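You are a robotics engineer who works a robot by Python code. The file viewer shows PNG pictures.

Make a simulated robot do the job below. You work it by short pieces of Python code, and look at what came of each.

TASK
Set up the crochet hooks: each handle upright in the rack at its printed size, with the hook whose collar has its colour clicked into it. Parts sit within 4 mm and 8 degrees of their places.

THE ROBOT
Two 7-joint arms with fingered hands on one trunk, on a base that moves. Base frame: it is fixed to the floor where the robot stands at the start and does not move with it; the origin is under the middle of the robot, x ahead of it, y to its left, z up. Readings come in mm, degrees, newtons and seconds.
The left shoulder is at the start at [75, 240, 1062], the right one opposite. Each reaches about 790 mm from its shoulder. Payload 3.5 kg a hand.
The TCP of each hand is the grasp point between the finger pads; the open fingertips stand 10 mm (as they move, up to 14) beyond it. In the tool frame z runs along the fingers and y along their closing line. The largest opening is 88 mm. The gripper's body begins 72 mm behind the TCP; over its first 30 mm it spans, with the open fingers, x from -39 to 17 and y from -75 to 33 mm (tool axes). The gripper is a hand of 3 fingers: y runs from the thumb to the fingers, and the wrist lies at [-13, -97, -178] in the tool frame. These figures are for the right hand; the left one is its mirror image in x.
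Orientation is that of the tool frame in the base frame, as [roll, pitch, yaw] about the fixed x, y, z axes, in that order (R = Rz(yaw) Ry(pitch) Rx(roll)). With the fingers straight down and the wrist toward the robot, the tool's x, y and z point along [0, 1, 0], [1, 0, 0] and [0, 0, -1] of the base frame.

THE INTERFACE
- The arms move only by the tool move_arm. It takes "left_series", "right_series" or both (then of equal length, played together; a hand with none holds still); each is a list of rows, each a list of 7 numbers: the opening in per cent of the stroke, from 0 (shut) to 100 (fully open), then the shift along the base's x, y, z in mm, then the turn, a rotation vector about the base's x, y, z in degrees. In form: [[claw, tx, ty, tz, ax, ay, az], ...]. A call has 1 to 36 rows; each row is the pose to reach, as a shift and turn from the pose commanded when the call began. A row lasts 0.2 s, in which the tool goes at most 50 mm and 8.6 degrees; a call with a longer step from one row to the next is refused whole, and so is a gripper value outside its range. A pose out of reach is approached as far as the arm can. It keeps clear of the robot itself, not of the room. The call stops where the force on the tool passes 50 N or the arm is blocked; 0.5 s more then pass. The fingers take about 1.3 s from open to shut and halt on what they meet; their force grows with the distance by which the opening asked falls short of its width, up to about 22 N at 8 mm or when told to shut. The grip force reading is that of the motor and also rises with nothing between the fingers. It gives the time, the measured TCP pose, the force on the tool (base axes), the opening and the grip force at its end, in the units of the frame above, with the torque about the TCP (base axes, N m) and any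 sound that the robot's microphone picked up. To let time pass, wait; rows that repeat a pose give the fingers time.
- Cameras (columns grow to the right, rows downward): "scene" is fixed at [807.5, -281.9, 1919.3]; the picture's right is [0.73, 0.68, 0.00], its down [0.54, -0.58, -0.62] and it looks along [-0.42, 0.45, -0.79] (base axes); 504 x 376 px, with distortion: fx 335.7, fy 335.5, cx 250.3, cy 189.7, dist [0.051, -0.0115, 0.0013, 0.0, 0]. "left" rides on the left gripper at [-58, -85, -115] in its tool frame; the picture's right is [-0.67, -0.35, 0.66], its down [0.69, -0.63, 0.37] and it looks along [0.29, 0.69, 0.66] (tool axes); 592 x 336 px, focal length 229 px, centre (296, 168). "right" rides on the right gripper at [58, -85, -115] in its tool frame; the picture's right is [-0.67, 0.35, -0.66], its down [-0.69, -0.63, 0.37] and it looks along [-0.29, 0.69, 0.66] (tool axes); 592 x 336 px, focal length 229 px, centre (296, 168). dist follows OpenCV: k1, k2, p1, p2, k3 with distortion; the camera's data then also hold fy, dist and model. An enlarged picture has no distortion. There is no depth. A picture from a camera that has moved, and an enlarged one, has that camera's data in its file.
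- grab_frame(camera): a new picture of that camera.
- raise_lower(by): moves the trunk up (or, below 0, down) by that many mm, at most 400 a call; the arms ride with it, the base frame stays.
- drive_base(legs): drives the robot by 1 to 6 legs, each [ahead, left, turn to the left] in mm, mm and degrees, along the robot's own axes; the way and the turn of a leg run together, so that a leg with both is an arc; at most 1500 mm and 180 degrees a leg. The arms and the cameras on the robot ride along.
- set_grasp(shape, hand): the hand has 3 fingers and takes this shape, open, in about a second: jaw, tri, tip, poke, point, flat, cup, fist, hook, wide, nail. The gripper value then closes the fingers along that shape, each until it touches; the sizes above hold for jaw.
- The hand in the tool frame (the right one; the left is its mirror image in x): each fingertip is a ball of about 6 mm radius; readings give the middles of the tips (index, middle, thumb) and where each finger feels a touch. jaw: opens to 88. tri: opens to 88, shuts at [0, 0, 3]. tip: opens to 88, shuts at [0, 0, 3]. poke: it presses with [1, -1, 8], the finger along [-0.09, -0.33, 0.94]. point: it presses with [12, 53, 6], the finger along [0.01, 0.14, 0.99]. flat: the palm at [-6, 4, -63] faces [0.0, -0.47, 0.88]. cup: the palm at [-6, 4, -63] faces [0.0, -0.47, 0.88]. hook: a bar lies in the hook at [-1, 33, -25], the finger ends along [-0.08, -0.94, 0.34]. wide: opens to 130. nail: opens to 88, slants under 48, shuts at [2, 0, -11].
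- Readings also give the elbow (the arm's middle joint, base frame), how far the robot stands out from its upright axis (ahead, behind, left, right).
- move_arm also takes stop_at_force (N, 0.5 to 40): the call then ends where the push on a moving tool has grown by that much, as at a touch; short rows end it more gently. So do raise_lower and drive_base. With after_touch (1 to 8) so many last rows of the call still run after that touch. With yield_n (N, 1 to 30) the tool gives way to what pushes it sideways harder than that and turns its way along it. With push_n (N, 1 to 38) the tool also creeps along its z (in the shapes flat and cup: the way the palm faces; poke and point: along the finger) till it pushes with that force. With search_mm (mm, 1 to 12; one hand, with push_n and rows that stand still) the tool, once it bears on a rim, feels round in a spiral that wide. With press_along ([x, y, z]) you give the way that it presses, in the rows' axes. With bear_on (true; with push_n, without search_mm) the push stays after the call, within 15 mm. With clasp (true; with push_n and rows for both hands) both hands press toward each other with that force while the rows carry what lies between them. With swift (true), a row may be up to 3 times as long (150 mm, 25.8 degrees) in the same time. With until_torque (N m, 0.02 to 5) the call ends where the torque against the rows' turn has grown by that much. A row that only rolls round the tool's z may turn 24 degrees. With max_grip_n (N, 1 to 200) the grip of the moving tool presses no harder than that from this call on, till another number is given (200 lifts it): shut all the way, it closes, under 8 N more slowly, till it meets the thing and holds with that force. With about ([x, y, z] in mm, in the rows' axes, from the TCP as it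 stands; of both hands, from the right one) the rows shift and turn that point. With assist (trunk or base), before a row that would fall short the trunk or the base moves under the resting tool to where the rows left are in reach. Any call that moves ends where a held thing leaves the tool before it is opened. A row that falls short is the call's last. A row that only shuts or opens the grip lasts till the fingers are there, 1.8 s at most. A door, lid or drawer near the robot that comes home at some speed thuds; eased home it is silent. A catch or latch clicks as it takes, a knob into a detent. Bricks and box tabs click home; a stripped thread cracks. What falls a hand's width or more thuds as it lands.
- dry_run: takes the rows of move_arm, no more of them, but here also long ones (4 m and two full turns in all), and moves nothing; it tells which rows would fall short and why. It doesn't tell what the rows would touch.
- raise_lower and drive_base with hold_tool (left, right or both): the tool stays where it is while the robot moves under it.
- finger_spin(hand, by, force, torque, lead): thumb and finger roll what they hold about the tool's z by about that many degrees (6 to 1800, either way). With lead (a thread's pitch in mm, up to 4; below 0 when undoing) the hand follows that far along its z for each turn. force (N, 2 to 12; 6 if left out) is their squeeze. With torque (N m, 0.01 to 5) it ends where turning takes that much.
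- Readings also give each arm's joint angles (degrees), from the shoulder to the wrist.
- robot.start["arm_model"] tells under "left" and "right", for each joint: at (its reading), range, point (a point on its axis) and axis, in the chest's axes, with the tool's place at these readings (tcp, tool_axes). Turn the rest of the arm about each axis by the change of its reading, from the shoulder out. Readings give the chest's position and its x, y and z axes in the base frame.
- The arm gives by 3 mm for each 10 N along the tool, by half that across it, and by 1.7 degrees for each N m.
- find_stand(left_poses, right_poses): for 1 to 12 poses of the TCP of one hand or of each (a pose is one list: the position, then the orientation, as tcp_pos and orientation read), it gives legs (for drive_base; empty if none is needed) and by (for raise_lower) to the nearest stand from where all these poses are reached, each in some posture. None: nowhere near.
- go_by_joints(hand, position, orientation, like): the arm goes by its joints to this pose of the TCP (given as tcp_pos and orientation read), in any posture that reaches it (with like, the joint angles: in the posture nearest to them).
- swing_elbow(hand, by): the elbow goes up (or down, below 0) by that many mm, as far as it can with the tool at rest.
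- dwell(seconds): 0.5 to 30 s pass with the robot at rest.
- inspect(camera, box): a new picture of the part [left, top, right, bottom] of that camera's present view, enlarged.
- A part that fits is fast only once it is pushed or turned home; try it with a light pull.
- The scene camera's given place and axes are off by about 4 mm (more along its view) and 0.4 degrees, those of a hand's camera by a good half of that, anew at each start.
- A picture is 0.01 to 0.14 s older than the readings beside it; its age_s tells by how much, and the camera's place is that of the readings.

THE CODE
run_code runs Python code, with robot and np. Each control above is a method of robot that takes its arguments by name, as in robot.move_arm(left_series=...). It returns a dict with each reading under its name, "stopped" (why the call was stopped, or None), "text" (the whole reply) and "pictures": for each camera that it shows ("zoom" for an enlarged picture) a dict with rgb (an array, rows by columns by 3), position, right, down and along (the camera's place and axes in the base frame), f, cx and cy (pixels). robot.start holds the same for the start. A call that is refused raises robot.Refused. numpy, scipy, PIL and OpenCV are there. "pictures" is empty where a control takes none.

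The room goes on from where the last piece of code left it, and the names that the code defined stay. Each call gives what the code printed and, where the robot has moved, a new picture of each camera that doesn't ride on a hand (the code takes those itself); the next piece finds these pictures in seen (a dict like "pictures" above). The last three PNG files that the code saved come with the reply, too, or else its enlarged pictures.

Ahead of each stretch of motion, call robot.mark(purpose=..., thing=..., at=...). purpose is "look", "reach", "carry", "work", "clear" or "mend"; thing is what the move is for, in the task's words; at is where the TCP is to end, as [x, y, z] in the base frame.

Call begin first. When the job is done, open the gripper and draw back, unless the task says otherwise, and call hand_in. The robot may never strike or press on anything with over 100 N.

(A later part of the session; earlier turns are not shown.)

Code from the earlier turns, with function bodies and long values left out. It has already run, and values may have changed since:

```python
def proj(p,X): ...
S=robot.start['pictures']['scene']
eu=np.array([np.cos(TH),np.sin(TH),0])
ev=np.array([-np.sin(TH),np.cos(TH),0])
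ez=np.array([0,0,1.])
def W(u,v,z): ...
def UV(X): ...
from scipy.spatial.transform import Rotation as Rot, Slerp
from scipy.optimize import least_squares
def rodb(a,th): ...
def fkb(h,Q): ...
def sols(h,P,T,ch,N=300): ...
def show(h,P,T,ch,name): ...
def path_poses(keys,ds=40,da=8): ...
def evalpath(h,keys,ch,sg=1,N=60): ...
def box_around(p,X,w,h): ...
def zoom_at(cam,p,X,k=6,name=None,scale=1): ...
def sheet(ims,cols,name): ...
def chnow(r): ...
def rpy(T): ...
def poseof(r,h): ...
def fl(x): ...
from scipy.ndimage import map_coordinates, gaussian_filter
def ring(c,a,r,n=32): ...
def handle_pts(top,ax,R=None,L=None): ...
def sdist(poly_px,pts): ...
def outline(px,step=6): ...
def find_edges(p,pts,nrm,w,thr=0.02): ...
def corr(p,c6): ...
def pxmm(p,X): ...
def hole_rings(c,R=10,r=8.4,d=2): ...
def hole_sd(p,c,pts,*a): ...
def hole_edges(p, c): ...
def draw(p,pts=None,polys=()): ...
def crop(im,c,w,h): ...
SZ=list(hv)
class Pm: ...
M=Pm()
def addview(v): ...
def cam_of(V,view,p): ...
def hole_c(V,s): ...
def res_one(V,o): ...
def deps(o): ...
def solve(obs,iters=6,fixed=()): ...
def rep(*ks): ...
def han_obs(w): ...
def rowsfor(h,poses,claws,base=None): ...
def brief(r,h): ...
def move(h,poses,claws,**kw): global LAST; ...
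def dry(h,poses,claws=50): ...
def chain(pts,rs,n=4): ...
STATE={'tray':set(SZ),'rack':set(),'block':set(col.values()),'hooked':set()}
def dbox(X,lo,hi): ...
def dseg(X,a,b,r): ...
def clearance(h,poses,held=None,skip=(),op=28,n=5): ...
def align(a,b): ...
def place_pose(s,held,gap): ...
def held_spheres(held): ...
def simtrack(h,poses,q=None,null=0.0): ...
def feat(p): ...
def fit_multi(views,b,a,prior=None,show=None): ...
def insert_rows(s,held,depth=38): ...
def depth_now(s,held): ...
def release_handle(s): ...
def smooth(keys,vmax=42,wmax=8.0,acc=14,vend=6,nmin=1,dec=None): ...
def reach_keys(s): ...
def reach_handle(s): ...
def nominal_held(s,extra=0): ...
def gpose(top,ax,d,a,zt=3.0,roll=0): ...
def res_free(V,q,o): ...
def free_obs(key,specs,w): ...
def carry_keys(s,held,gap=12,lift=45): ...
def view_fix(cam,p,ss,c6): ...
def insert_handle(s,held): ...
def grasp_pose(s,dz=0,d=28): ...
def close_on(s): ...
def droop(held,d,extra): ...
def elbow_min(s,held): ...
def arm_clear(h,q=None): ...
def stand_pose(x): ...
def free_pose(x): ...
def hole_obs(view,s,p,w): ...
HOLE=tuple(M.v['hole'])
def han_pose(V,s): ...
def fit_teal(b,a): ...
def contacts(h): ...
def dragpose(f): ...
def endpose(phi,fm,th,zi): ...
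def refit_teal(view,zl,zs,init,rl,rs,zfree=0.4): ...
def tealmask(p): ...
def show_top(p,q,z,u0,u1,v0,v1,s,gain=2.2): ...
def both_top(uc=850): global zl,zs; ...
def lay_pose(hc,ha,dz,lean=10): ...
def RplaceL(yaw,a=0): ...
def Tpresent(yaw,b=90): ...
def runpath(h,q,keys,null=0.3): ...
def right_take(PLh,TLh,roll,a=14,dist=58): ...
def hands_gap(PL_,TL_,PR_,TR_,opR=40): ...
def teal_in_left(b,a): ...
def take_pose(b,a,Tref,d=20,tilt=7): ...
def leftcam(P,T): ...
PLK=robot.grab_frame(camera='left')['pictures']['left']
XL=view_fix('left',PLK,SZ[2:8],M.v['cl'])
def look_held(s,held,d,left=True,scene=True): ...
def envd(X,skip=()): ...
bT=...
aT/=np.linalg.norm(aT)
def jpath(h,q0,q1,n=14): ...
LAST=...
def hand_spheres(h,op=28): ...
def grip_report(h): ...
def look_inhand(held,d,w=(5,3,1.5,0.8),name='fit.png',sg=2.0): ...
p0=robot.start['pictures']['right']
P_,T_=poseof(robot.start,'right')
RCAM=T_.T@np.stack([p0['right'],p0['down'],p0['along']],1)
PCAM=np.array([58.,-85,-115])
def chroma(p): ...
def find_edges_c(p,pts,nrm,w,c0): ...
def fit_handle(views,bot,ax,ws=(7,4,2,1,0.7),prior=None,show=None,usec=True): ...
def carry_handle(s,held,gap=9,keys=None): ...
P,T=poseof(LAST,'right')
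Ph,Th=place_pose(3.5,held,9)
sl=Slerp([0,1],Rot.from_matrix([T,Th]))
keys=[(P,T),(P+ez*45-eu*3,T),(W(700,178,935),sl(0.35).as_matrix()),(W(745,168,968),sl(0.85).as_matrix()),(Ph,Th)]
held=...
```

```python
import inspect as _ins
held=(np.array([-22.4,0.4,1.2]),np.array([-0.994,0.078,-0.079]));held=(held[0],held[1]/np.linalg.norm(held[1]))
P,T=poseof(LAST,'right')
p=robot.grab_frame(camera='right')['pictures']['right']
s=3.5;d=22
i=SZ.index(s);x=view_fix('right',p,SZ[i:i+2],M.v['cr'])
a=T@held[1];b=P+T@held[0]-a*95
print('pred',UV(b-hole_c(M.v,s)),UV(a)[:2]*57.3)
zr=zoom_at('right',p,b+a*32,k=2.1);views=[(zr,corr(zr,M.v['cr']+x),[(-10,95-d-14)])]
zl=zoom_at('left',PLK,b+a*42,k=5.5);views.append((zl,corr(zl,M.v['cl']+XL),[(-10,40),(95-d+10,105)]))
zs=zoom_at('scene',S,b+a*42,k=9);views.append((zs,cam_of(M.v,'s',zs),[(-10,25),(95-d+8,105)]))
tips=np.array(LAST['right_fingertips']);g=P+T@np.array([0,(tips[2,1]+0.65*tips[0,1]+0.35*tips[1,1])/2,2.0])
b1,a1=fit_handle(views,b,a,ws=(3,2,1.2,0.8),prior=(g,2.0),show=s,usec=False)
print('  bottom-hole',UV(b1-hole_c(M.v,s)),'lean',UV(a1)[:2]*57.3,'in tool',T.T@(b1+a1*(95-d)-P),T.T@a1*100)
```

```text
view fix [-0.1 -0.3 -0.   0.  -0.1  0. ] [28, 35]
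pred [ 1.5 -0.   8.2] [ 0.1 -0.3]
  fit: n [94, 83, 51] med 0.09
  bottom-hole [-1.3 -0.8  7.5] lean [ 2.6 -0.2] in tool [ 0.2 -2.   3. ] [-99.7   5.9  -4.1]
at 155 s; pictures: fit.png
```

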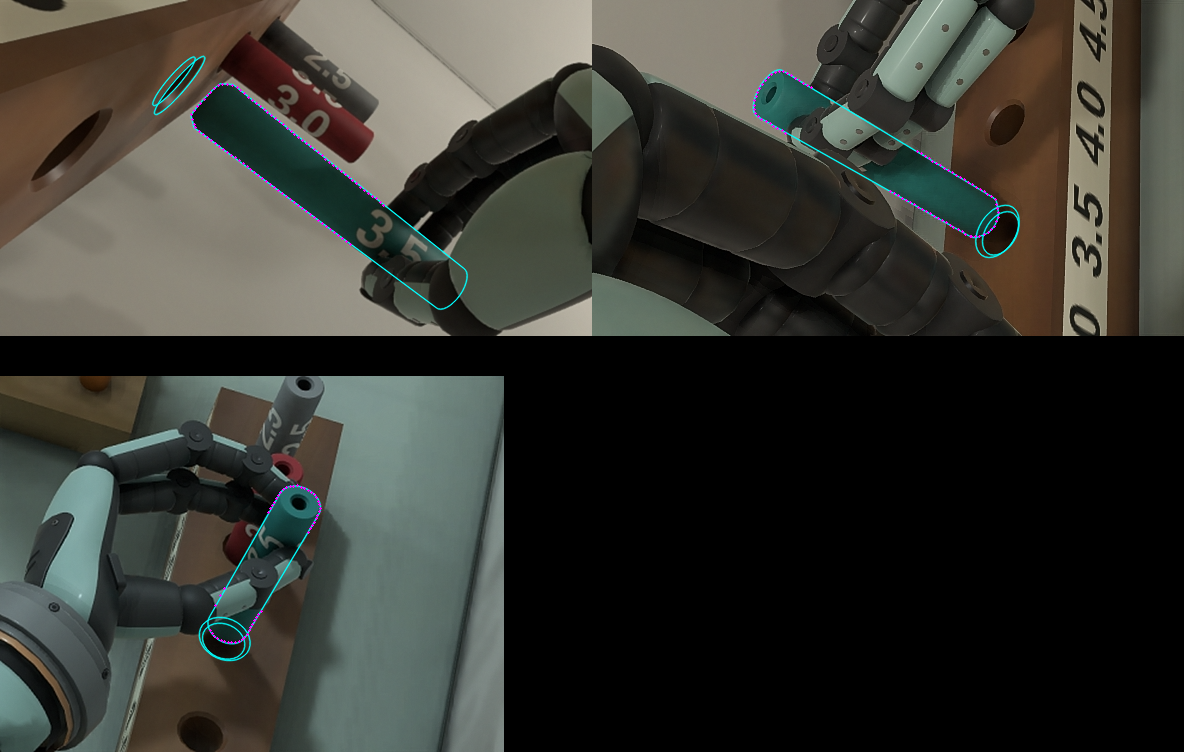

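```python
held=(T.T@(b1+a1*95-P),T.T@a1)
ps=insert_rows(3.5,held,35)
print(len(ps),clearance('right',ps,n=4,op=16),dry('right',ps,0).split('\n')[0])
o=simtrack('right',ps);print(min(arm_clear('right',x[0])[0] for x in o))
robot.mark(purpose='carry',thing='handle 3.5',at=fl(ps[-1][0]))
r=move('right',ps,0,stop_at_force=6);print(depth_now(3.5,held));grip_report('right')
```

```text
11 [('cam', 'rimfar', 2, 10), ('cam', 'trayfloor', 8, 10), ('cam', 'table', 12, 10), ('index', 'rack3.0', 18, 6)] every row is in reach
(35, 'tray4.0')
 t 158.2 stop None uvz [769.7 177.4 909.1] F [-0.4 -0.6 -0.5] w 11.3 g 7.1 q [ 110.   30. -112.   97.  -44.  -48.   85.] elb [ 618. -223. 1100.]
   > right_touch: [[4.7, 5.9, 3.4], [-9.1, 6.7, 3.7], [1.1, -10.0, 3.2]]
   > right joints allow a turn about the tool's z of: [150.0, -50.0]
[ -0.8   1.3 -34.3]
  tips [[5.3, 8.8, 3.0], [-8.9, 11.0, 2.7], [1.4, -13.9, 1.9]] contact minus tip z [0.4 1.  1.3] mean 1.0 span 23.5
at 158 s; pictures: scene
```

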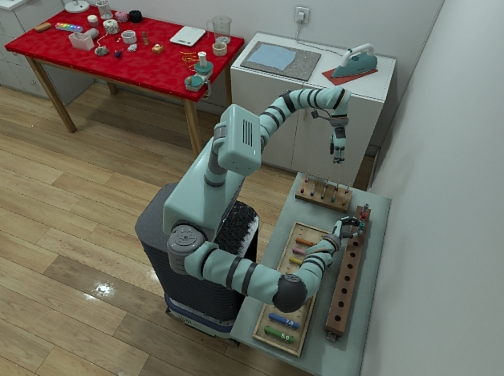

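```python
P,T=poseof(LAST,'right');d=-T[:,2].copy();d[2]=0;d/=np.linalg.norm(d)
Pe=P+d*34+ez*30
ps=[(P,T)]+smooth([(P,T),(P+d*14+ez*7,T),(Pe,T)],vend=14)
print(clearance('right',ps,n=4,op=33),dry('right',ps,33).split('\n')[0])
robot.mark(purpose='clear',thing='handle 3.5',at=fl(Pe))
r=move('right',ps,33);STATE['rack'].add(3.5)
z1=zoom_at('scene',S,hole_c(M.v,3.5)+ez*30,k=5)
z2=zoom_at('left',PLK,hole_c(M.v,3.5)+ez*30,k=3)
sheet([z1['rgb'],z2['rgb'],robot.grab_frame(camera='right')['pictures']['right']['rgb']],2,'a.png')
```

```text
[('cam', 'rimfar', 2, 0), ('cam', 'trayfloor', 9, 0), ('middle', 'rack3.0', 12, 0), ('index', 'rack3.0', 12, 0)] every row is in reach
 t 160.4 stop None uvz [740.  159.2 941. ] F [-1.3 -0.4  0.1] w 28.2 g 0.1 q [ 114.   36. -112.  108.  -37.  -51.   79.] elb [ 613. -241. 1126.]
   > right joints allow a turn about the tool's z of: [160.0, -60.0]
at 160 s; pictures: scene, a.png
```

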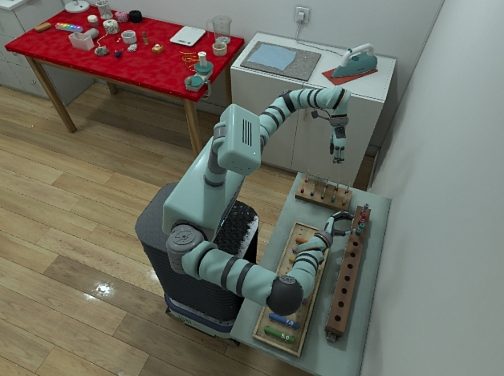

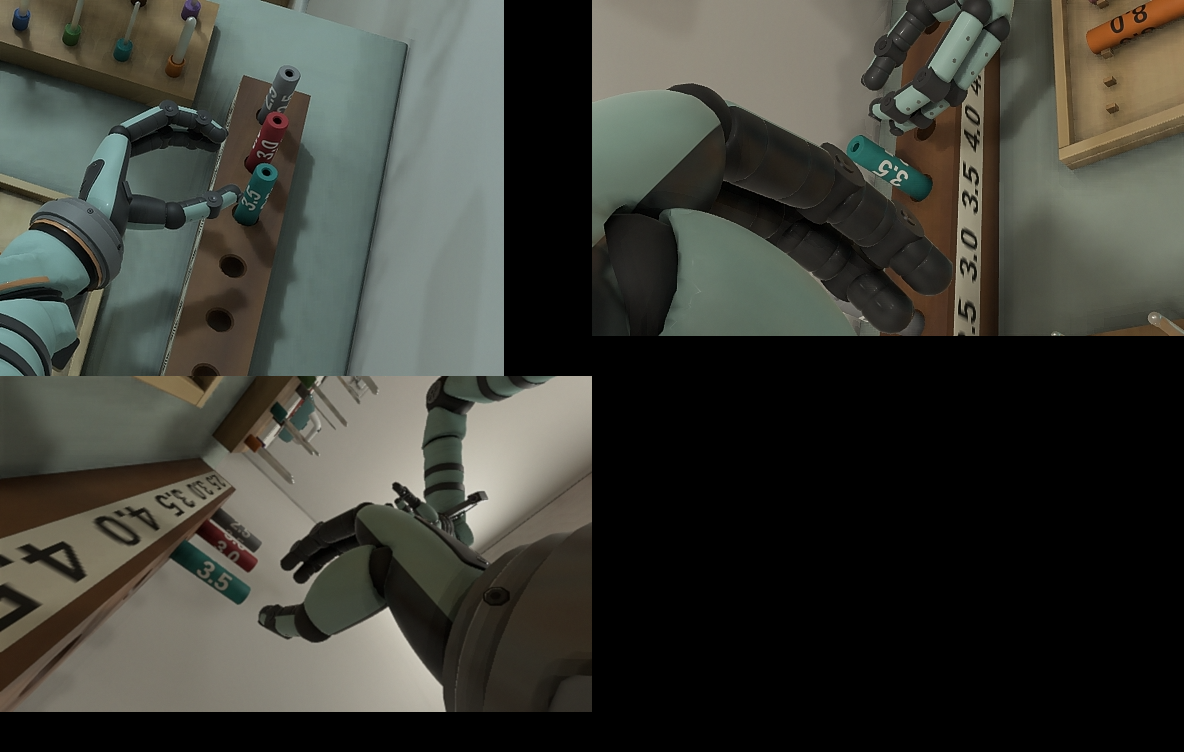

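```python
ch=chnow(LAST);print(ch[0],UV(ch[0]))
GZ=838.3;A=4
def famil(h,P,T):
    Q,el,mg=sols(h,P,T,ch,600)
    out={}
    for sg in (1,-1):
        m=(np.sign(Q[:,5])==sg)
        if m.any():
            ii=np.where(m)[0];ii=ii[np.argsort(el[ii,2])]
            out[sg]=[(Q[i].round(0).tolist(),round(el[i,2]),round(mg[i])) for i in (ii[0],ii[mg[ii].argmax()],ii[-1])]
    return out
for s in (4.0,4.5,5.0,6.0,8.0):
    Pg,Tg=grasp_pose(s);print('grasp',s,UV(Pg));
    for k,v in famil('right',Pg,Tg).items(): print('  ',k,v)
    top,ax=han_pose(M.v,s);hd=(Tg.T@(top-Pg),Tg.T@ax)
    Pp,Tp=place_pose(s,hd,-34);print('place',s,UV(Pp))
    for k,v in famil('right',Pp,Tp).items(): print('  ',k,v)
```

```text
[ 231.8  115.8 1062.1] [ 257.8   26.4 1062.1]
grasp 4.0 [641.    5.  838.3]
   1 [([47.0, 0.0, -7.0, 111.0, 158.0, 162.0, 71.0], 810, 2), ([61.0, 37.0, -38.0, 112.0, -128.0, 95.0, 132.0], 906, 32), ([141.0, 34.0, -145.0, 112.0, 42.0, 27.0, 50.0], 1253, 2)]
   -1 [([47.0, 1.0, -7.0, 111.0, 123.0, -162.0, 36.0], 810, 2), ([50.0, 17.0, -19.0, 111.0, 112.0, -128.0, 20.0], 833, 33), ([141.0, 34.0, -145.0, 112.0, -124.0, -27.0, -116.0], 1253, 2)]
place 4.0 [771.7 128.6 903.8]
   1 [([39.0, -8.0, -12.0, 101.0, -143.0, 65.0, 32.0], 791, 15), ([101.0, 40.0, -104.0, 102.0, 110.0, 36.0, -124.0], 1074, 42), ([132.0, 18.0, -145.0, 101.0, 107.0, 77.0, -107.0], 1187, 2)]
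   -1 [([40.0, -5.0, -14.0, 101.0, 72.0, -62.0, -112.0], 791, 18), ([51.0, 20.0, -37.0, 101.0, 68.0, -32.0, -97.0], 835, 43), ([132.0, 18.0, -145.0, 101.0, -29.0, -77.0, 116.0], 1187, 2)]
grasp 4.5 [ 645.3 -117.7  838.3]
   1 [([42.0, 26.0, -3.0, 114.0, -162.0, 144.0, 86.0], 827, 2), ([44.0, 41.0, -14.0, 114.0, -134.0, 117.0, 107.0], 870, 30), ([135.0, 60.0, -145.0, 115.0, -2.0, 31.0, 71.0], 1229, 2)]
   -1 [([42.0, 19.0, 2.0, 114.0, 142.0, -162.0, 33.0], 815, 2), ([43.0, 32.0, -7.0, 114.0, 128.0, -133.0, 14.0], 840, 30), ([123.0, 70.0, -127.0, 116.0, 162.0, -34.0, -65.0], 1187, 2)]
place 4.5 [771.9  82.6 903.8]
   1 [([39.0, -4.0, -9.0, 107.0, -154.0, 79.0, 23.0], 790, 10), ([110.0, 47.0, -112.0, 109.0, 119.0, 32.0, -136.0], 1122, 35), ([134.0, 27.0, -145.0, 108.0, 108.0, 64.0, -116.0], 1211, 2)]
   -1 [([39.0, -5.0, -8.0, 107.0, 71.0, -81.0, -113.0], 790, 18), ([44.0, 15.0, -23.0, 108.0, 71.0, -59.0, -104.0], 811, 36), ([134.0, 27.0, -145.0, 108.0, -37.0, -64.0, 98.0], 1211, 2)]
grasp 5.0 [ 644.  -249.4  838.3]
   1 [([35.0, 38.0, 11.0, 108.0, -162.0, 157.0, 61.0], 845, 2), ([34.0, 54.0, -1.0, 108.0, -126.0, 123.0, 86.0], 896, 36), ([-40.0, 145.0, 22.0, 102.0, -11.0, 55.0, 54.0], 1211, 2)]
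   -1 [([36.0, 37.0, 12.0, 108.0, 157.0, -162.0, 21.0], 841, 2), ([34.0, 63.0, -8.0, 108.0, 139.0, -110.0, -18.0], 930, 25), ([-40.0, 145.0, 22.0, 102.0, -161.0, -55.0, -96.0], 1211, 2)]
place 5.0 [772.   36.5 903.8]
   1 [([35.0, -2.0, -2.0, 108.0, -138.0, 77.0, 24.0], 780, 21), ([37.0, 13.0, -13.0, 108.0, -125.0, 59.0, 37.0], 790, 36), ([127.0, 37.0, -145.0, 109.0, 92.0, 73.0, -109.0], 1185, 2)]
   -1 [([35.0, -3.0, -1.0, 108.0, 86.0, -78.0, -112.0], 780, 20), ([37.0, 13.0, -13.0, 108.0, 87.0, -59.0, -111.0], 790, 36), ([126.0, 38.0, -144.0, 109.0, -48.0, -72.0, 111.0], 1183, 3)]
grasp 6.0 [641.9 -78.9 838.3]
   1 [([44.0, 23.0, -8.0, 115.0, -162.0, 140.0, 93.0], 825, 2), ([48.0, 39.0, -20.0, 115.0, -134.0, 112.0, 114.0], 872, 29), ([136.0, 54.0, -143.0, 116.0, 6.0, 27.0, 71.0], 1234, 4)]
   -1 [([43.0, 14.0, -2.0, 115.0, 137.0, -162.0, 36.0], 810, 2), ([45.0, 26.0, -10.0, 115.0, 124.0, -134.0, 18.0], 832, 29), ([136.0, 54.0, -143.0, 116.0, -160.0, -27.0, -97.0], 1234, 4)]
place 6.0 [772.4 -55.6 903.8]
   1 [([34.0, 3.0, 11.0, 110.0, -133.0, 91.0, 16.0], 777, 26), ([32.0, 17.0, 0.0, 109.0, -117.0, 72.0, 26.0], 786, 35), ([122.0, 55.0, -145.0, 110.0, 75.0, 68.0, -102.0], 1175, 2)]
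   -1 [([34.0, 0.0, 14.0, 110.0, 101.0, -94.0, -110.0], 777, 23), ([32.0, 19.0, -1.0, 109.0, 103.0, -70.0, -115.0], 789, 35), ([122.0, 55.0, -145.0, 110.0, -68.0, -68.0, 116.0], 1174, 2)]
grasp 8.0 [640.1  89.  838.3]
   1 [([50.0, -12.0, -11.0, 102.0, 154.0, 152.0, 79.0], 824, 10), ([122.0, 37.0, -113.0, 104.0, -49.0, 22.0, 140.0], 1173, 32), ([146.0, 17.0, -145.0, 103.0, 58.0, 33.0, 47.0], 1252, 2)]
   -1 [([50.0, -12.0, -11.0, 102.0, 100.0, -151.0, 25.0], 824, 11), ([62.0, 18.0, -36.0, 103.0, 101.0, -105.0, 16.0], 876, 41), ([146.0, 17.0, -145.0, 103.0, -105.0, -33.0, -116.0], 1251, 2)]
place 8.0 [ 772.7 -147.6  903.8]
   1 [([35.0, 7.0, 25.0, 106.0, -131.0, 106.0, 6.0], 782, 30), ([28.0, 36.0, 1.0, 106.0, -92.0, 66.0, 19.0], 824, 38), ([118.0, 70.0, -145.0, 106.0, 54.0, 67.0, -89.0], 1163, 2)]
   -1 [([34.0, 9.0, 24.0, 106.0, 116.0, -104.0, -108.0], 782, 32), ([28.0, 36.0, 1.0, 106.0, 124.0, -67.0, -125.0], 823, 38), ([118.0, 70.0, -145.0, 106.0, -89.0, -67.0, 128.0], 1163, 2)]
at 160 s; pictures: none, as the robot has not moved
```

```python
def famlist(h,P,T,sg,step=40):
    Q,el,mg=sols(h,P,T,ch,1500);m=np.sign(Q[:,5])==sg;Q,el,mg=Q[m],el[m],mg[m]
    for z in range(860,1260,step):
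        i=np.abs(el[:,2]-z).argmin()
        if abs(el[i,2]-z)<15: print('    ',Q[i].round(0),UV(el[i]).round(0),round(mg[i]),arm_clear(h,Q[i])[0])
for s in (4.0,5.0,8.0):
    Pg,Tg=grasp_pose(s);top,ax=han_pose(M.v,s);hd=(Tg.T@(top-Pg),Tg.T@ax);Pp,Tp=place_pose(s,hd,-34)
    for sg in (1,-1):
        print('grasp',s,sg);famlist('right',Pg,Tg,sg,60)
        print('place',s,sg);famlist('right',Pp,Tp,sg,60)
```

```text
grasp 4.0 1
     [  54.   26.  -26.  111. -145.  114.  120.] [ 524. -292.  858.] 19 (-26, 'rimR')
     [  63.   40.  -41.  112. -124.   91.  134.] [ 548. -340.  919.] 32 (42, 'rimR')
     [  73.   49.  -56.  112. -110.   73.  142.] [ 563. -362.  979.] 30 (95, 'tray5.0')
     [ 86.  54. -72. 113. -96.  57. 146.] [ 573. -366. 1039.] 26 (118, 'rack')
     [100.  56. -90. 113. -82.  43. 145.] [ 579. -356. 1099.] 27 (118, 'rack')
     [ 116.   53. -110.  113.  -58.   28.  135.] [ 581. -327. 1160.] 31 (118, 'rack')
     [ 132.   45. -131.  112.   -3.   19.   92.] [ 575. -274. 1218.] 16 (118, 'rack')
place 4.0 1
     [  56.   26.  -44.  102. -130.   24.   79.] [ 528. -285.  860.] 34 (-28, 'rimR')
     [  67.   36.  -60.  102. -162.   11.  131.] [ 562. -311.  920.] 2 (25, 'tray5.0')
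     [  80.   41.  -77.  102.  133.   15. -155.] [ 587. -314.  981.] 17 (46, 'tray6.0')
     [  93.   42.  -94.  102.  114.   28. -131.] [ 603. -301. 1040.] 41 (46, 'tray6.0')
     [ 106.   39. -110.  102.  108.   42. -121.] [ 612. -271. 1095.] 37 (46, 'tray6.0')
     [ 122.   29. -131.  102.  106.   62. -113.] [ 607. -207. 1157.] 16 (46, 'tray6.0')
grasp 4.0 -1
     [  54.   26.  -27.  111.  110. -113.   15.] [ 524. -294.  860.] 33 (-25, 'rimR')
     [ 63.  40. -42. 112. 110. -90.   8.] [ 548. -341.  921.] 32 (44, 'rimR')
     [ 74.  49. -56. 112. 111. -73.   3.] [ 563. -362.  981.] 32 (96, 'tray5.0')
     [ 86.  54. -73. 113. 114. -57.  -4.] [ 574. -366. 1040.] 31 (118, 'rack')
     [101.  56. -91. 113. 121. -42. -13.] [ 580. -355. 1100.] 31 (118, 'rack')
     [ 116.   53. -110.  113.  137.  -28.  -31.] [ 581. -327. 1160.] 27 (118, 'rack')
     [ 134.   43. -134.  112. -162.  -20.  -88.] [ 573. -264. 1226.] 2 (118, 'rack')
place 4.0 -1
     [ 56.  26. -44. 102.  63. -24. -88.] [ 528. -285.  860.] 42 (-28, 'rimR')
     [ 67.  35. -60. 102.  25. -11. -44.] [ 562. -311.  920.] 42 (24, 'tray5.0')
     [ 80.  41. -77. 102. -39. -15.  33.] [ 587. -314.  982.] 42 (46, 'tray6.0')
     [ 93.  42. -94. 102. -52. -28.  63.] [ 603. -301. 1040.] 42 (46, 'tray6.0')
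     [ 108.   39. -111.  102.  -50.  -43.   82.] [ 612. -268. 1099.] 36 (46, 'tray6.0')
     [ 123.   28. -132.  102.  -40.  -63.  102.] [ 606. -201. 1161.] 15 (46, 'tray6.0')
grasp 5.0 1
     [  34.   44.    7.  108. -146.  142.   73.] [ 433. -408.  860.] 18 (54, 'table')
     [  34.   60.   -5.  108. -116.  114.   90.] [ 421. -459.  919.] 36 (118, 'table')
     [ 38.  73. -19. 108. -98.  95.  95.] [ 418. -485.  978.] 36 (143, 'rimR')
     [ 50.  84. -39. 109. -81.  80.  95.] [ 422. -494. 1040.] 35 (143, 'rimR')
     [ 75.  91. -73. 110. -66.  67.  91.] [ 433. -488. 1098.] 34 (143, 'rimR')
     [128.   5. 141. 109.  44. 119. -29.] [ 592. -117. 1160.] 6 (143, 'rimR')
     [-40. 145.  22. 102. -10.  55.  54.] [ 468. -398. 1211.] 2 (143, 'rimR')
place 5.0 1
     [  47.   37.  -36.  109. -106.   28.   57.] [ 492. -352.  860.] 35 (-10, 'rimR')
     [ 59.  49. -53. 109. -99.   9.  71.] [ 521. -383.  922.] 35 (32, 'tray5.0')
     [  71.   55.  -69.  110.   97.    6. -116.] [ 544. -390.  979.] 34 (41, 'tray4.5')
     [  87.   57.  -90.  110.   92.   23. -111.] [ 565. -379. 1042.] 34 (41, 'tray4.5')
     [ 103.   55. -111.  110.   91.   39. -110.] [ 582. -350. 1100.] 34 (41, 'tray4.5')
     [ 120.   45. -134.  109.   92.   61. -109.] [ 595. -289. 1161.] 13 (41, 'tray4.5')
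grasp 5.0 -1
     [  34.   43.    7.  108.  146. -143.    5.] [ 433. -407.  860.] 18 (53, 'table')
     [  34.   61.   -6.  108.  139. -113.  -16.] [ 421. -461.  922.] 25 (121, 'table')
     [ 38.  73. -19. 108. 140. -95. -28.] [ 418. -485.  978.] 24 (143, 'rimR')
     [ 49.  84. -39. 109. 144. -80. -39.] [ 422. -493. 1039.] 20 (143, 'rimR')
     [ 76.  91. -74. 110. 151. -67. -53.] [ 433. -487. 1100.] 13 (143, 'rimR')
     [ 128.    5.  140.  109.  -55. -120. -128.] [ 593. -115. 1157.] 7 (143, 'rimR')
     [ -40.  145.   22.  102. -161.  -55.  -96.] [ 468. -398. 1211.] 2 (143, 'rimR')
place 5.0 -1
     [  48.   38.  -36.  109.   88.  -27. -109.] [ 493. -353.  861.] 35 (-9, 'rimR')
     [  58.   49.  -53.  109.   85.   -9. -105.] [ 521. -383.  922.] 35 (32, 'tray5.0')
     [ 71.  55. -70. 110. -80.  -7.  67.] [ 544. -390.  980.] 34 (41, 'tray4.5')
     [ 87.  57. -91. 110. -76. -23.  80.] [ 566. -379. 1042.] 34 (41, 'tray4.5')
     [ 103.   55. -111.  110.  -68.  -39.   90.] [ 582. -350. 1100.] 34 (41, 'tray4.5')
     [ 119.   45. -134.  109.  -56.  -60.  103.] [ 594. -291. 1159.] 13 (41, 'tray4.5')
grasp 8.0 1
     [  60.   14.  -32.  103. -153.  112.  125.] [ 540. -222.  861.] 11 (-32, 'rimnear')
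     [  70.   27.  -47.  104. -131.   90.  141.] [ 574. -267.  918.] 31 (19, 'tray5.0')
     [  81.   35.  -62.  104. -114.   71.  150.] [ 595. -289.  981.] 22 (85, 'tray5.0')
     [  93.   40.  -77.  104. -100.   55.  155.] [ 606. -292. 1042.] 17 (118, 'rack')
     [105.  41. -92. 104. -85.  40. 156.] [ 609. -280. 1099.] 16 (118, 'rack')
     [ 119.   39. -109.  104.  -59.   25.  147.] [ 604. -251. 1159.] 25 (118, 'rack')
     [ 135.   30. -129.  104.   14.   17.   88.] [ 582. -191. 1221.] 18 (118, 'rack')
place 8.0 1
     [ 29.  47.  -8. 106. -76.  53.  17.] [ 408. -421.  859.] 38 (44, 'table')
     [ 34.  62. -23. 106. -49.  39.   6.] [ 418. -460.  918.] 38 (54, 'rimR')
     [ 44.  73. -42. 107. -15.  32. -18.] [ 434. -478.  980.] 37 (54, 'rimR')
     [ 64.  81. -70. 107.  18.  35. -47.] [ 456. -478. 1040.] 37 (54, 'rimR')
     [  92.   81. -107.  107.   39.   46.  -70.] [ 484. -459. 1100.] 37 (54, 'rimR')
     [ 117.   71. -144.  106.   54.   66.  -88.] [ 525. -410. 1161.] 3 (54, 'rimR')
grasp 8.0 -1
     [  59.   13.  -32.  103.  100. -112.   18.] [ 539. -220.  860.] 36 (-32, 'rimnear')
     [ 70.  27. -47. 104. 102. -89.  13.] [ 575. -269.  920.] 40 (21, 'tray5.0')
     [ 80.  35. -60. 104. 105. -72.  10.] [ 594. -288.  976.] 40 (80, 'tray5.0')
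     [ 93.  40. -76. 104. 109. -55.   5.] [ 606. -292. 1041.] 40 (118, 'rack')
     [107.  41. -94. 104. 117. -38.  -4.] [ 609. -278. 1106.] 40 (118, 'rack')
     [ 120.   38. -110.  104.  136.  -24.  -23.] [ 603. -248. 1163.] 28 (118, 'rack')
     [ 134.   30. -129.  104. -158.  -17.  -82.] [ 582. -192. 1220.] 6 (118, 'rack')
place 8.0 -1
     [  29.   47.   -8.  106.  132.  -53. -135.] [ 409. -421.  859.] 32 (44, 'table')
     [  34.   62.  -24.  106.  152.  -39. -155.] [ 418. -461.  921.] 12 (54, 'rimR')
     [  63.   81.  -69.  107. -145.  -35.  151.] [ 455. -478. 1038.] 19 (54, 'rimR')
     [  93.   81. -108.  107. -116.  -46.  133.] [ 485. -458. 1101.] 37 (54, 'rimR')
     [ 117.   71. -143.  106.  -90.  -66.  128.] [ 524. -410. 1160.] 4 (54, 'rimR')
at 160 s; pictures: none, as the robot has not moved
```

```python
s=4.0
Pg,Tg=grasp_pose(s)
q0=np.array(LAST['right_joint angles'])
Q,el,mg=sols('right',Pg+ez*60,Tg,ch,1500)
for zz in (1040,1100,1160):
    m=np.where(Q[:,5]>0)[0];i=m[np.abs(el[m,2]-zz).argmin()];q1=Q[i]
    jp=jpath('right',q0,q1,11);print(q1.round(0),clearance('right',jp,n=3,op=32))
    print([UV(p).round(0).tolist() for p,_ in jp])
    o=simtrack('right',[(Pg+ez*h,Tg) for h in (60,40,20,0)],q=q1);print(o[-1])
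P,T=poseof(LAST,'right');sl=Slerp([0,1],Rot.from_matrix([T,Tg]))
P1_=P+(Pg-P)*0.3;P1_[2]=950;P2_=P+(Pg-P)*0.85;P2_[2]=915
keys=[(P,T),(P1_,sl(0.3).as_matrix()),(P2_,sl(0.88).as_matrix()),(Pg+ez*32,Tg),(Pg+ez*4,Tg)]
ps=smooth(keys,vend=3,dec=6)
for o in simtrack('right',ps)[::2]: print(o)
print(dry('right',ps,30))
```

```text
[ 85.  53. -59. 114. -99.  71. 145.] [('cam', 'tray5.5', 25, 1), ('cam', 'tray4.0', 28, 0), ('cam', 'rimfar', 30, 0)]
[[738.0, 158.0, 941.0], [717.0, 169.0, 932.0], [696.0, 173.0, 925.0], [677.0, 171.0, 920.0], [661.0, 163.0, 915.0], [650.0, 148.0, 911.0], [642.0, 127.0, 907.0], [639.0, 102.0, 903.0], [638.0, 73.0, 900.0], [639.0, 40.0, 898.0], [641.0, 5.0, 898.0]]
(array([  79.,   52.,  -63.,  113., -104.,   66.,  144.]), array([ 568., -366., 1007.]), np.float64(0.0))
[ 97.  58. -75. 114. -86.  57. 146.] [('cam', 'tray5.5', 26, 0), ('cam', 'tray4.0', 28, 0), ('cam', 'rimfar', 30, 0)]
[[738.0, 158.0, 941.0], [724.0, 162.0, 932.0], [710.0, 161.0, 925.0], [696.0, 156.0, 918.0], [683.0, 146.0, 912.0], [671.0, 132.0, 907.0], [661.0, 113.0, 903.0], [654.0, 90.0, 900.0], [648.0, 64.0, 898.0], [644.0, 35.0, 897.0], [641.0, 5.0, 898.0]]
(array([ 92.,  55., -79., 113., -91.,  51., 146.]), array([ 576., -364., 1063.]), np.float64(0.0))
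[114.  59. -96. 114. -68.  42. 141.] [('cam', 'tray5.5', 26, 0), ('cam', 'tray4.0', 28, 1), ('cam', 'rimfar', 30, 0)]
[[738.0, 158.0, 941.0], [732.0, 155.0, 931.0], [724.0, 149.0, 922.0], [715.0, 141.0, 914.0], [704.0, 129.0, 907.0], [694.0, 114.0, 902.0], [683.0, 96.0, 897.0], [672.0, 76.0, 895.0], [661.0, 54.0, 894.0], [651.0, 30.0, 895.0], [641.0, 5.0, 898.0]]
(array([ 108.,   55., -100.,  113.,  -72.,   35.,  143.]), array([ 581., -344., 1129.]), np.float64(0.0))
(array([ 115.,   37., -112.,  110.,  -35.,  -49.,   80.]), array([ 610., -248., 1135.]), np.float64(0.0))
(array([ 121.,   41., -113.,  117.,  -24.,  -42.,   80.]), array([ 598., -263., 1172.]), np.float64(0.0))
(array([ 129.,   46., -115.,  121.,  -13.,  -31.,   83.]), array([ 578., -275., 1212.]), np.float64(0.0))
(array([ 136.,   48., -119.,  121.,   -6.,  -18.,   86.]), array([ 559., -280., 1242.]), np.float64(0.0))
(array([ 141.,   49., -123.,  119.,   -2.,   -2.,   88.]), array([ 546., -279., 1260.]), np.float64(0.0))
(array([ 143.,   48., -128.,  116.,    0.,   12.,   90.]), array([ 542., -275., 1268.]), np.float64(0.0))
(array([ 141.,   47., -132.,  114.,    0.,   22.,   91.]), array([ 548., -273., 1261.]), np.float64(0.0))
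(array([ 136.,   46., -132.,  113.,    0.,   22.,   90.]), array([ 565., -272., 1237.]), np.float64(0.0))
(array([ 133.,   45., -132.,  112.,    0.,   20.,   89.]), array([ 573., -271., 1224.]), np.float64(0.0))
every row is in reach
right fingertips at the last pose, as now bent (base frame): [[585.0, 250.0, 837.0], [599.0, 254.0, 837.0], [605.0, 213.0, 838.0]]
at 160 s; pictures: scene
```

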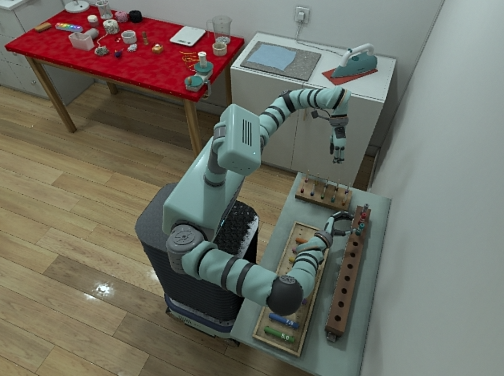

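```python
def grasp_pose(s,dz=0,d=28):
    t,ax=han_pose(M.v,s);ax=ax.copy();ax[2]=0;ax/=np.linalg.norm(ax)
    c,T=gpose(t,ax,d,A,3.0,1.0);c[2]=GZ+dz
    return c,T
def pickq(h,P,T,sg,zel,qref=None):
    Q,el,mg=sols(h,P,T,chnow(LAST),1500);qref=np.array(LAST[h+'_joint angles']) if qref is None else qref
    m=np.where((np.sign(Q[:,5])==sg)&(Q[:,2]<0)&(Q[:,0]>0))[0];i=m[np.abs(el[m,2]-zel).argmin()];return Q[i]
def joints(h,P,T,q):
    global LAST
    r=robot.go_by_joints(hand=h,position=fl(P),orientation=fl(rpy(T)),like=fl(q));LAST=r;brief(r,h);return r
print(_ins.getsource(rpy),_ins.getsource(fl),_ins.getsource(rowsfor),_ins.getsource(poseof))
s=4.0;Pg,Tg=grasp_pose(s);Ph=Pg+ez*42
q1=pickq('right',Ph,Tg,1,1080);jp=jpath('right',np.array(LAST['right_joint angles']),q1,15)
print(q1.round(0),clearance('right',jp,n=3,op=32),[round(p[2]) for p,_ in jp])
```

```text
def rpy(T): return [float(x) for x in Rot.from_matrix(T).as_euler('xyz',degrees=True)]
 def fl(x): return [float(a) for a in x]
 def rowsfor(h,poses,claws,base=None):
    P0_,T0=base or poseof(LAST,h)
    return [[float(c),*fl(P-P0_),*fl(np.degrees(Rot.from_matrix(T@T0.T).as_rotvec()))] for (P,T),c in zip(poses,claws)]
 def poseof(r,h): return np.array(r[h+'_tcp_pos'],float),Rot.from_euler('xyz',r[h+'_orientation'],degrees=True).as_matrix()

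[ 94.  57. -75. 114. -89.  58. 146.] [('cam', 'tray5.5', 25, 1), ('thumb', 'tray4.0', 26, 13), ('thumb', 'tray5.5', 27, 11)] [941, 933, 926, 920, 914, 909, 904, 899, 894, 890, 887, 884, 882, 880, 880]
at 160 s; pictures: none, as the robot has not moved
```

```python
robot.mark(purpose='reach',thing='handle 4.0',at=fl(Pg))
r=joints('right',Ph,Tg,q1)
def look_tray(s,ws=(3,1.5,0.8)):
    p=robot.grab_frame(camera='right')['pictures']['right'];t,ax=han_pose(M.v,s);b=t-ax*95
    zr=zoom_at('right',p,b+ax*48,k=2.2);views=[(zr,corr(zr,M.v['cr']),[(-10,105)])]
    b1,a1=fit_handle(views,b,ax,ws=ws,prior=(t-ax*28,3.0),show=8.0,usec=False)
    print('  seen top',UV(b1+a1*95),'model',UV(t),'grasp pt diff',UV(b1+a1*67-(t-ax*28)),'axis',UV(a1)*57.3);return b1+a1*95,a1
tt=look_tray(4.0)
```

```text
t 162.6 stop None uvz [640.    4.8 880.3] F [-0.2 -1.  -0.2] w 28.3 g 0.1 q [ 94.  57. -74. 115. -90.  58. 147.] elb [ 572. -370. 1081.]
  fit: n [127] med 0.04
  seen top [667.7   4.7 836.8] model [668.2   5.6 835.6] grasp pt diff [-0.5 -0.9  1.1] axis [57.3  0.8  0.2]
at 163 s; pictures: scene, fit.png
```

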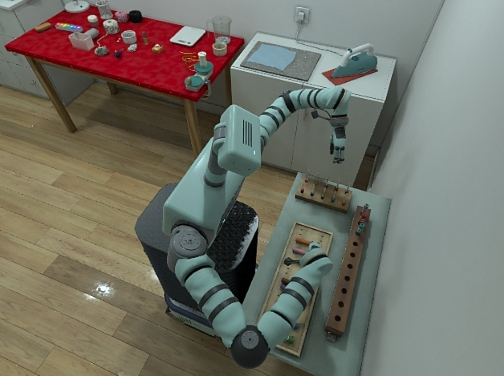

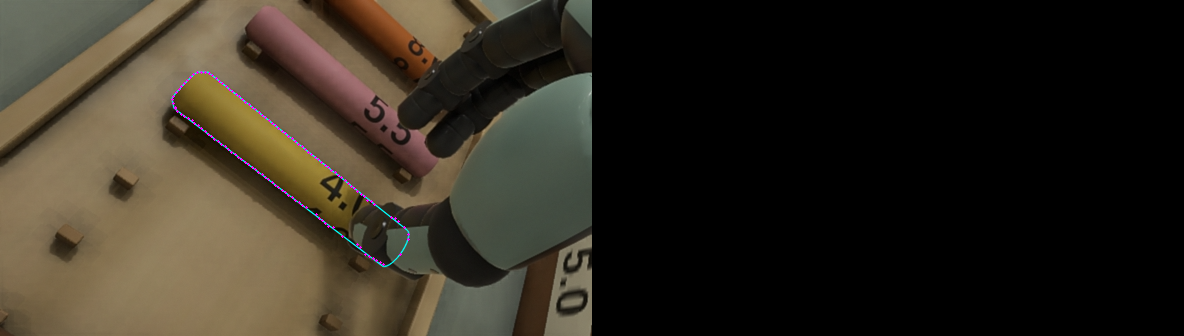

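```python
def descend(s,Pg,Tg,op=30):
    P,T=poseof(LAST,'right')
    ps=smooth([(P,T),(Pg+ez*22,Tg),(Pg+ez*2.2,Tg)],vmax=12,acc=8,dec=2.5,vend=1.5)+[(Pg+ez*h,Tg) for h in (1.2,0.3,-0.5,-1.3,-2.0)]
    return move('right',ps,op,stop_at_force=2.5)
Pg2=Pg+ev*(-0.5)-eu*0.3
r=descend(4.0,Pg2,Tg)
```

```text
t 165.7 stop stopped in row 11 (right hand): the force on the tool changed by as much as was asked; the commanded pose now lies on the row's line, as far along as the tool got uvz [641.1   5.1 838.2] F [-0.9 -1.5  1. ] w 25.4 g 0.0 q [ 90.  55. -77. 114. -94.  54. 146.] elb [ 574. -366. 1057.]
   > right_touch: [-, [-10.6, 35.1, -1.9], -]
   > right joints allow a turn about the tool's z of: [10.0, -360.0]
   > stopped in row 11 (right hand): the force on the tool changed by as much as was asked; the commanded pose now lies on the row's line, as far along as the tool got
at 166 s; pictures: scene
```

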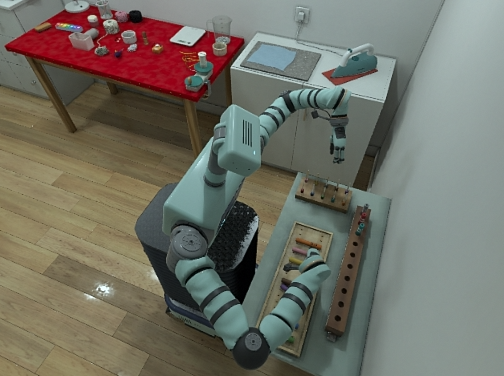

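```python
P,T=poseof(LAST,'right')
def close_at(P,T,h='right',g=7.5):
    r=move(h,[(P,T)]*5,[22,16,8,0,0],max_grip_n=g);return grip_report(h)
ok=close_at(P,T)
held=look_inhand(nominal_held(4.0),28)
```

```text
t 167.6 stop None uvz [641.3   5.5 838.1] F [ 0.4 -0.4  0.9] w 16.1 g 7.5 q [ 90.  55. -77. 114. -94.  54. 146.] elb [ 576. -365. 1054.]
   > left_mean force: [0.01, -0.17, -0.29]
   > right_mean force: [0.35, -0.88, 0.78]
   > right_touch: [[5.0, 8.2, 2.8], [-9.2, 8.9, 3.0], [-0.7, -7.9, 2.2]]
   > right joints allow a turn about the tool's z of: [10.0, -360.0]
  tips [[5.6, 12.1, 3.3], [-8.5, 13.6, 3.3], [0.1, -12.6, 2.1]] contact minus tip z [-0.5 -0.3  0.1] mean -0.2 span 25.2
  fit: n [51] med 0.07
  in tool: top [-27.8   0.5   0.1] axis [-99.7   0.6  -8. ] tilt 4.6 axis at x=0 [0.  0.3 2.3]
at 168 s; pictures: scene, fit.png
```

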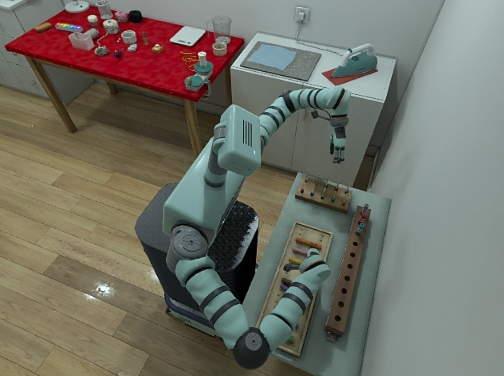

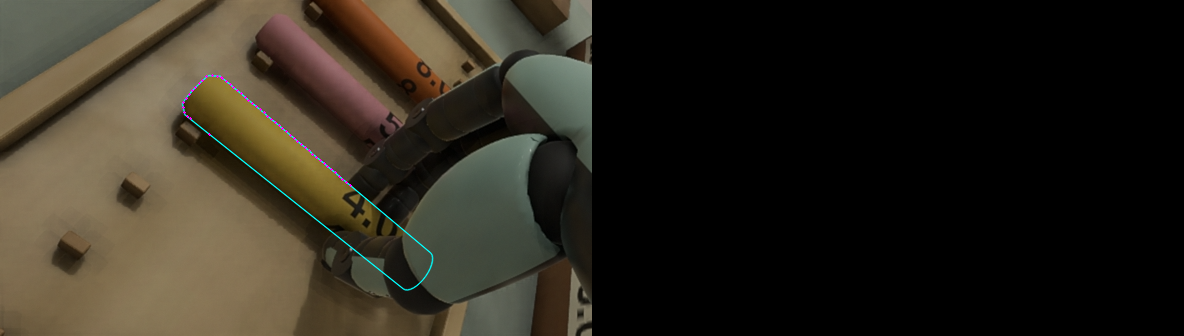

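```python
P,T=poseof(LAST,'right');s=4.0
STATE['tray'].discard(s)
for lift in (45,70):
    o=simtrack('right',[(P+ez*h,T) for h in np.linspace(0,lift,5)]);qL=o[-1][0]
    for gap in (12,):
        Pp,Tp=place_pose(s,held,gap)
        for zel in (1060,1110):
            q1=pickq('right',Pp,Tp,-1,zel);jp=jpath('right',qL,q1,21)
            print(lift,gap,q1.round(0),clearance('right',jp[1:],held_spheres(held),n=4,op=16))
            print('   ',[UV(p+t@(held[0]-held[1]*95)).round(0).tolist() for p,t in jp[::2]])
            o=simtrack('right',[place_pose(s,held,g) for g in (12,0,-12,-24,-35)],q=q1);print('   ',o[-1],arm_clear('right',o[-1][0])[0])
print(clearance('right',[place_pose(s,held,-35)],n=4,op=33))
ps=smooth(carry_keys(s,held,10),dec=8,acc=9)
for o in simtrack('right',ps)[::2]: print(o)
```

```text
45 12 [ 96.  45. -88. 106. -39. -23.  51.] [('held', 'rack', 5, 17), ('held', 'tray8.0', 17, 8), ('held', 'tray5.5', 19, 4), ('index', 'rack3.5', 25, 19)]
    [[575.0, 3.0, 880.0], [581.0, 18.0, 875.0], [590.0, 35.0, 870.0], [603.0, 54.0, 867.0], [619.0, 74.0, 865.0], [638.0, 92.0, 864.0], [661.0, 109.0, 865.0], [686.0, 122.0, 868.0], [714.0, 130.0, 872.0], [743.0, 134.0, 877.0], [773.0, 130.0, 882.0]]
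    (array([ 88.,  42., -86., 103., -48., -22.,  52.]), array([ 599., -309., 1014.]), np.float64(0.0)) (50, 'tray6.0')
45 12 [ 108.   43. -103.  106.  -46.  -34.   73.] [('held', 'rack', 0, 17), ('held', 'tray8.0', 10, 8), ('held', 'tray5.5', 15, 4), ('held', 'rimfar', 21, 12)]
    [[575.0, 3.0, 880.0], [583.0, 20.0, 873.0], [593.0, 39.0, 867.0], [607.0, 57.0, 862.0], [623.0, 76.0, 858.0], [642.0, 94.0, 857.0], [664.0, 109.0, 857.0], [689.0, 121.0, 859.0], [716.0, 129.0, 864.0], [744.0, 132.0, 872.0], [773.0, 130.0, 882.0]]
    (array([ 102.,   40., -104.,  103.,  -51.,  -36.,   74.]), array([ 611., -284., 1075.]), np.float64(0.0)) (48, 'tray6.0')
70 12 [ 96.  45. -89. 106. -39. -23.  51.] [('held', 'rack', 8, 17), ('index', 'rack3.5', 25, 19), ('held', 'rack3.5', 28, 18), ('cam', 'rack', 29, 19)]
    [[570.0, 7.0, 904.0], [577.0, 21.0, 897.0], [586.0, 39.0, 890.0], [599.0, 57.0, 884.0], [616.0, 76.0, 879.0], [636.0, 95.0, 876.0], [659.0, 111.0, 875.0], [685.0, 124.0, 875.0], [713.0, 132.0, 877.0], [743.0, 134.0, 879.0], [773.0, 130.0, 882.0]]
    (array([ 88.,  42., -87., 103., -48., -22.,  53.]), array([ 599., -309., 1016.]), np.float64(0.0)) (45, 'tray6.0')
70 12 [ 107.   43. -102.  106.  -45.  -33.   72.] [('held', 'rack', 3, 17), ('held', 'tray8.0', 23, 9), ('index', 'rack3.5', 25, 18), ('held', 'rack3.5', 28, 18)]
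    [[570.0, 7.0, 904.0], [578.0, 24.0, 895.0], [589.0, 42.0, 887.0], [603.0, 61.0, 879.0], [620.0, 79.0, 873.0], [640.0, 97.0, 869.0], [662.0, 112.0, 867.0], [687.0, 123.0, 867.0], [715.0, 131.0, 869.0], [744.0, 133.0, 874.0], [773.0, 130.0, 882.0]]
    (array([ 101.,   40., -103.,  103.,  -51.,  -35.,   73.]), array([ 611., -286., 1072.]), np.float64(0.0)) (47, 'tray6.0')
[('cam', 'rimfar', 5, 0), ('cam', 'trayfloor', 11, 0), ('middle', 'rack3.5', 13, 0), ('index', 'rack3.5', 14, 0)]
(array([ 91.,  55., -76., 113., -93.,  55., 146.]), array([ 578., -365., 1061.]), np.float64(0.0))
(array([ 95.,  57., -73., 114., -90.,  59., 146.]), array([ 577., -366., 1086.]), np.float64(0.0))
(array([ 98.,  58., -72., 118., -98.,  53., 148.]), array([ 576., -366., 1099.]), np.float64(0.0))
(array([  98.,   57.,  -73.,  121., -111.,   45.,  151.]), array([ 577., -364., 1099.]), np.float64(0.0))
(array([  96.,   57.,  -73.,  123., -129.,   40.,  156.]), array([ 578., -364., 1088.]), np.float64(0.0))
(array([  90.,   55.,  -71.,  124., -148.,   36.,  158.]), array([ 579., -363., 1060.]), np.float64(0.0))
(array([  82.,   50.,  -67.,  121., -162.,   31.,  155.]), array([ 579., -354., 1016.]), np.float64(2.6))
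(array([  75.,   42.,  -61.,  113., -162.,   23.,  141.]), array([ 576., -333.,  967.]), np.float64(3.1))
(array([  74.,   39.,  -61.,  106., -162.,   16.,  137.]), array([ 578., -316.,  955.]), np.float64(0.2))
at 168 s; pictures: none, as the robot has not moved
```

```python
def plan_carry(s,held,lift=65,gap=24,zel=1090,sg=-1):
    P,T=poseof(LAST,'right');STATE['tray'].discard(s)
    qL=simtrack('right',[(P+ez*h,T) for h in np.linspace(0,lift,5)])[-1][0]
    Pp,Tp=place_pose(s,held,gap);q1=pickq('right',Pp,Tp,sg,zel);jp=jpath('right',qL,q1,25)
    cl=clearance('right',jp[1:],held_spheres(held),n=3,op=16)
    o=simtrack('right',[place_pose(s,held,g) for g in np.linspace(gap,-35,6)],q=q1)
    ac=min(arm_clear('right',qL+(q1-qL)*t)[0] for t in np.linspace(0,1,6));ac2=arm_clear('right',o[-1][0])[0]
    cl2=clearance('right',[place_pose(s,held,-35)],n=3,op=33)
    print(qL,q1.round(0),cl,'| end',o[-1],ac,ac2,cl2)
    return cl[0][2],min(ac[0],ac2[0]),cl2[0][2],(Pp,Tp,q1)
def do_carry(s,held,pl,lift=65):
    P,T=poseof(LAST,'right');Pp,Tp,q1=pl
    robot.mark(purpose='carry',thing=f'handle {s}',at=fl(place_pose(s,held,-35)[0]))
    r=move('right',smooth([(P,T),(P+ez*lift,T)],acc=7,dec=14,vend=14),0)
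    ok=grip_report('right')
    assert ok and r['right_grip_width']>9.5 and r['right_grasp_force']>5 and r['stopped'] is None
    r=joints('right',Pp,Tp,q1);return grip_report('right')
c1,c2,c3,pl=plan_carry(4.0,held)
assert c1>=10 and c2>=20 and c3>=3
do_carry(4.0,held,pl)
```

```text
[ 96.  57. -73. 114. -88.  60. 146.] [102.  45. -94. 107. -41. -27.  60.] [('held', 'rack', 16, 20), ('held', 'rack3.5', 29, 22), ('held', 'tray8.0', 29, 10)] | end (array([ 93.,  42., -93., 103., -51., -27.,  62.]), array([ 605., -301., 1039.]), np.float64(0.0)) (96, 'rack') (46, 'tray6.0') [('cam', 'rimfar', 5, 0), ('cam', 'trayfloor', 11, 0), ('middle', 'rack3.5', 13, 0)]
 t 168.9 stop None uvz [641.    5.2 903.9] F [ 0.9  0.6 -1. ] w 15.5 g 7.4 q [ 96.  58. -72. 115. -88.  61. 146.] elb [ 573. -370. 1089.]
   > right_touch: [[4.8, 8.1, 3.7], [-9.0, 8.6, 2.5], [0.2, -8.4, 2.2]]
   > right joints allow a turn about the tool's z of: [10.0, -330.0]
  tips [[5.6, 12.1, 3.3], [-8.5, 13.6, 3.3], [0.1, -12.6, 2.1]] contact minus tip z [ 0.4 -0.8  0.1] mean 0.0 span 25.2
 t 171.4 stop None uvz [773.5 128.8 961.8] F [-0.3  1.  -1. ] w 15.7 g 7.1 q [105.  45. -97. 108. -41. -29.  63.] elb [ 602. -302. 1102.]
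   > right_touch: [[4.5, 8.3, 3.9], [-10.2, 8.8, 2.8], [0.9, -7.1, 1.9]]
  tips [[5.6, 12.1, 3.3], [-8.5, 13.6, 3.3], [0.1, -12.6, 2.1]] contact minus tip z [ 0.6 -0.5 -0.2] mean 0.0 span 25.2
at 171 s; pictures: scene
```

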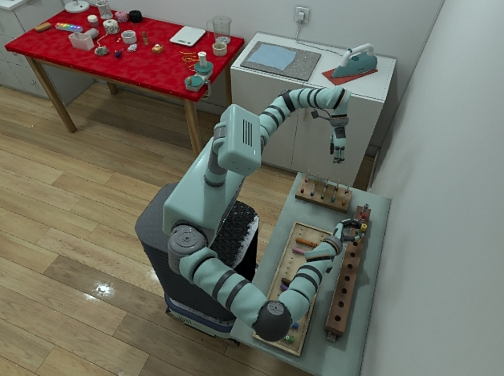

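```python
def look_held(s,held,d,left=True,scene=True):
    P,T=poseof(LAST,'right')
    p=robot.grab_frame(camera='right')['pictures']['right']
    i=SZ.index(s);x=view_fix('right',p,SZ[i:i+2],M.v['cr'])
    a=T@held[1];b=P+T@held[0]-a*95;print('  pred',UV(b-hole_c(M.v,s)),UV(a)[:2]*57.3)
    zr=zoom_at('right',p,b+a*28,k=1.9);views=[(zr,corr(zr,M.v['cr']+x),[(-10,95-d-14)])]
    if left:
        zl=zoom_at('left',PLK,b+a*35,k=5.0);views.append((zl,corr(zl,M.v['cl']+XL),[(-10,40),(95-d+10,105)]))
    if scene:
        zs=zoom_at('scene',S,b+a*35,k=8);views.append((zs,cam_of(M.v,'s',zs),[(-10,25),(95-d+8,105)]))
    tips=np.array(LAST['right_fingertips']);g=P+T@np.array([0,(tips[2,1]+0.65*tips[0,1]+0.35*tips[1,1])/2,2.5])
    b,a=fit_handle(views,b,a,ws=(3,2,1.2,0.8),prior=(g,2.0),show=s,usec=False)
    print('  bottom-hole',UV(b-hole_c(M.v,s)),'lean',UV(a)[:2]*57.3,'in tool',T.T@(b+a*(95-d)-P),T.T@a*100)
    return (T.T@(b+a*95-P),T.T@a)
held2=look_held(4.0,held,28)
```

```text
view fix [-0.2 -1.4 -0.6  0.  -0.   0. ] [37, 41]
  pred [ 1.3  0.1 24.5] [-0.   0.1]
  fit: n [73, 92, 35] med 0.09
  bottom-hole [ 2.1  0.9 22.9] lean [-0.9  0.9] in tool [1.7 1.9 3.1] [-99.6   2.6  -8.6]
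at 171 s; pictures: fit.png
```

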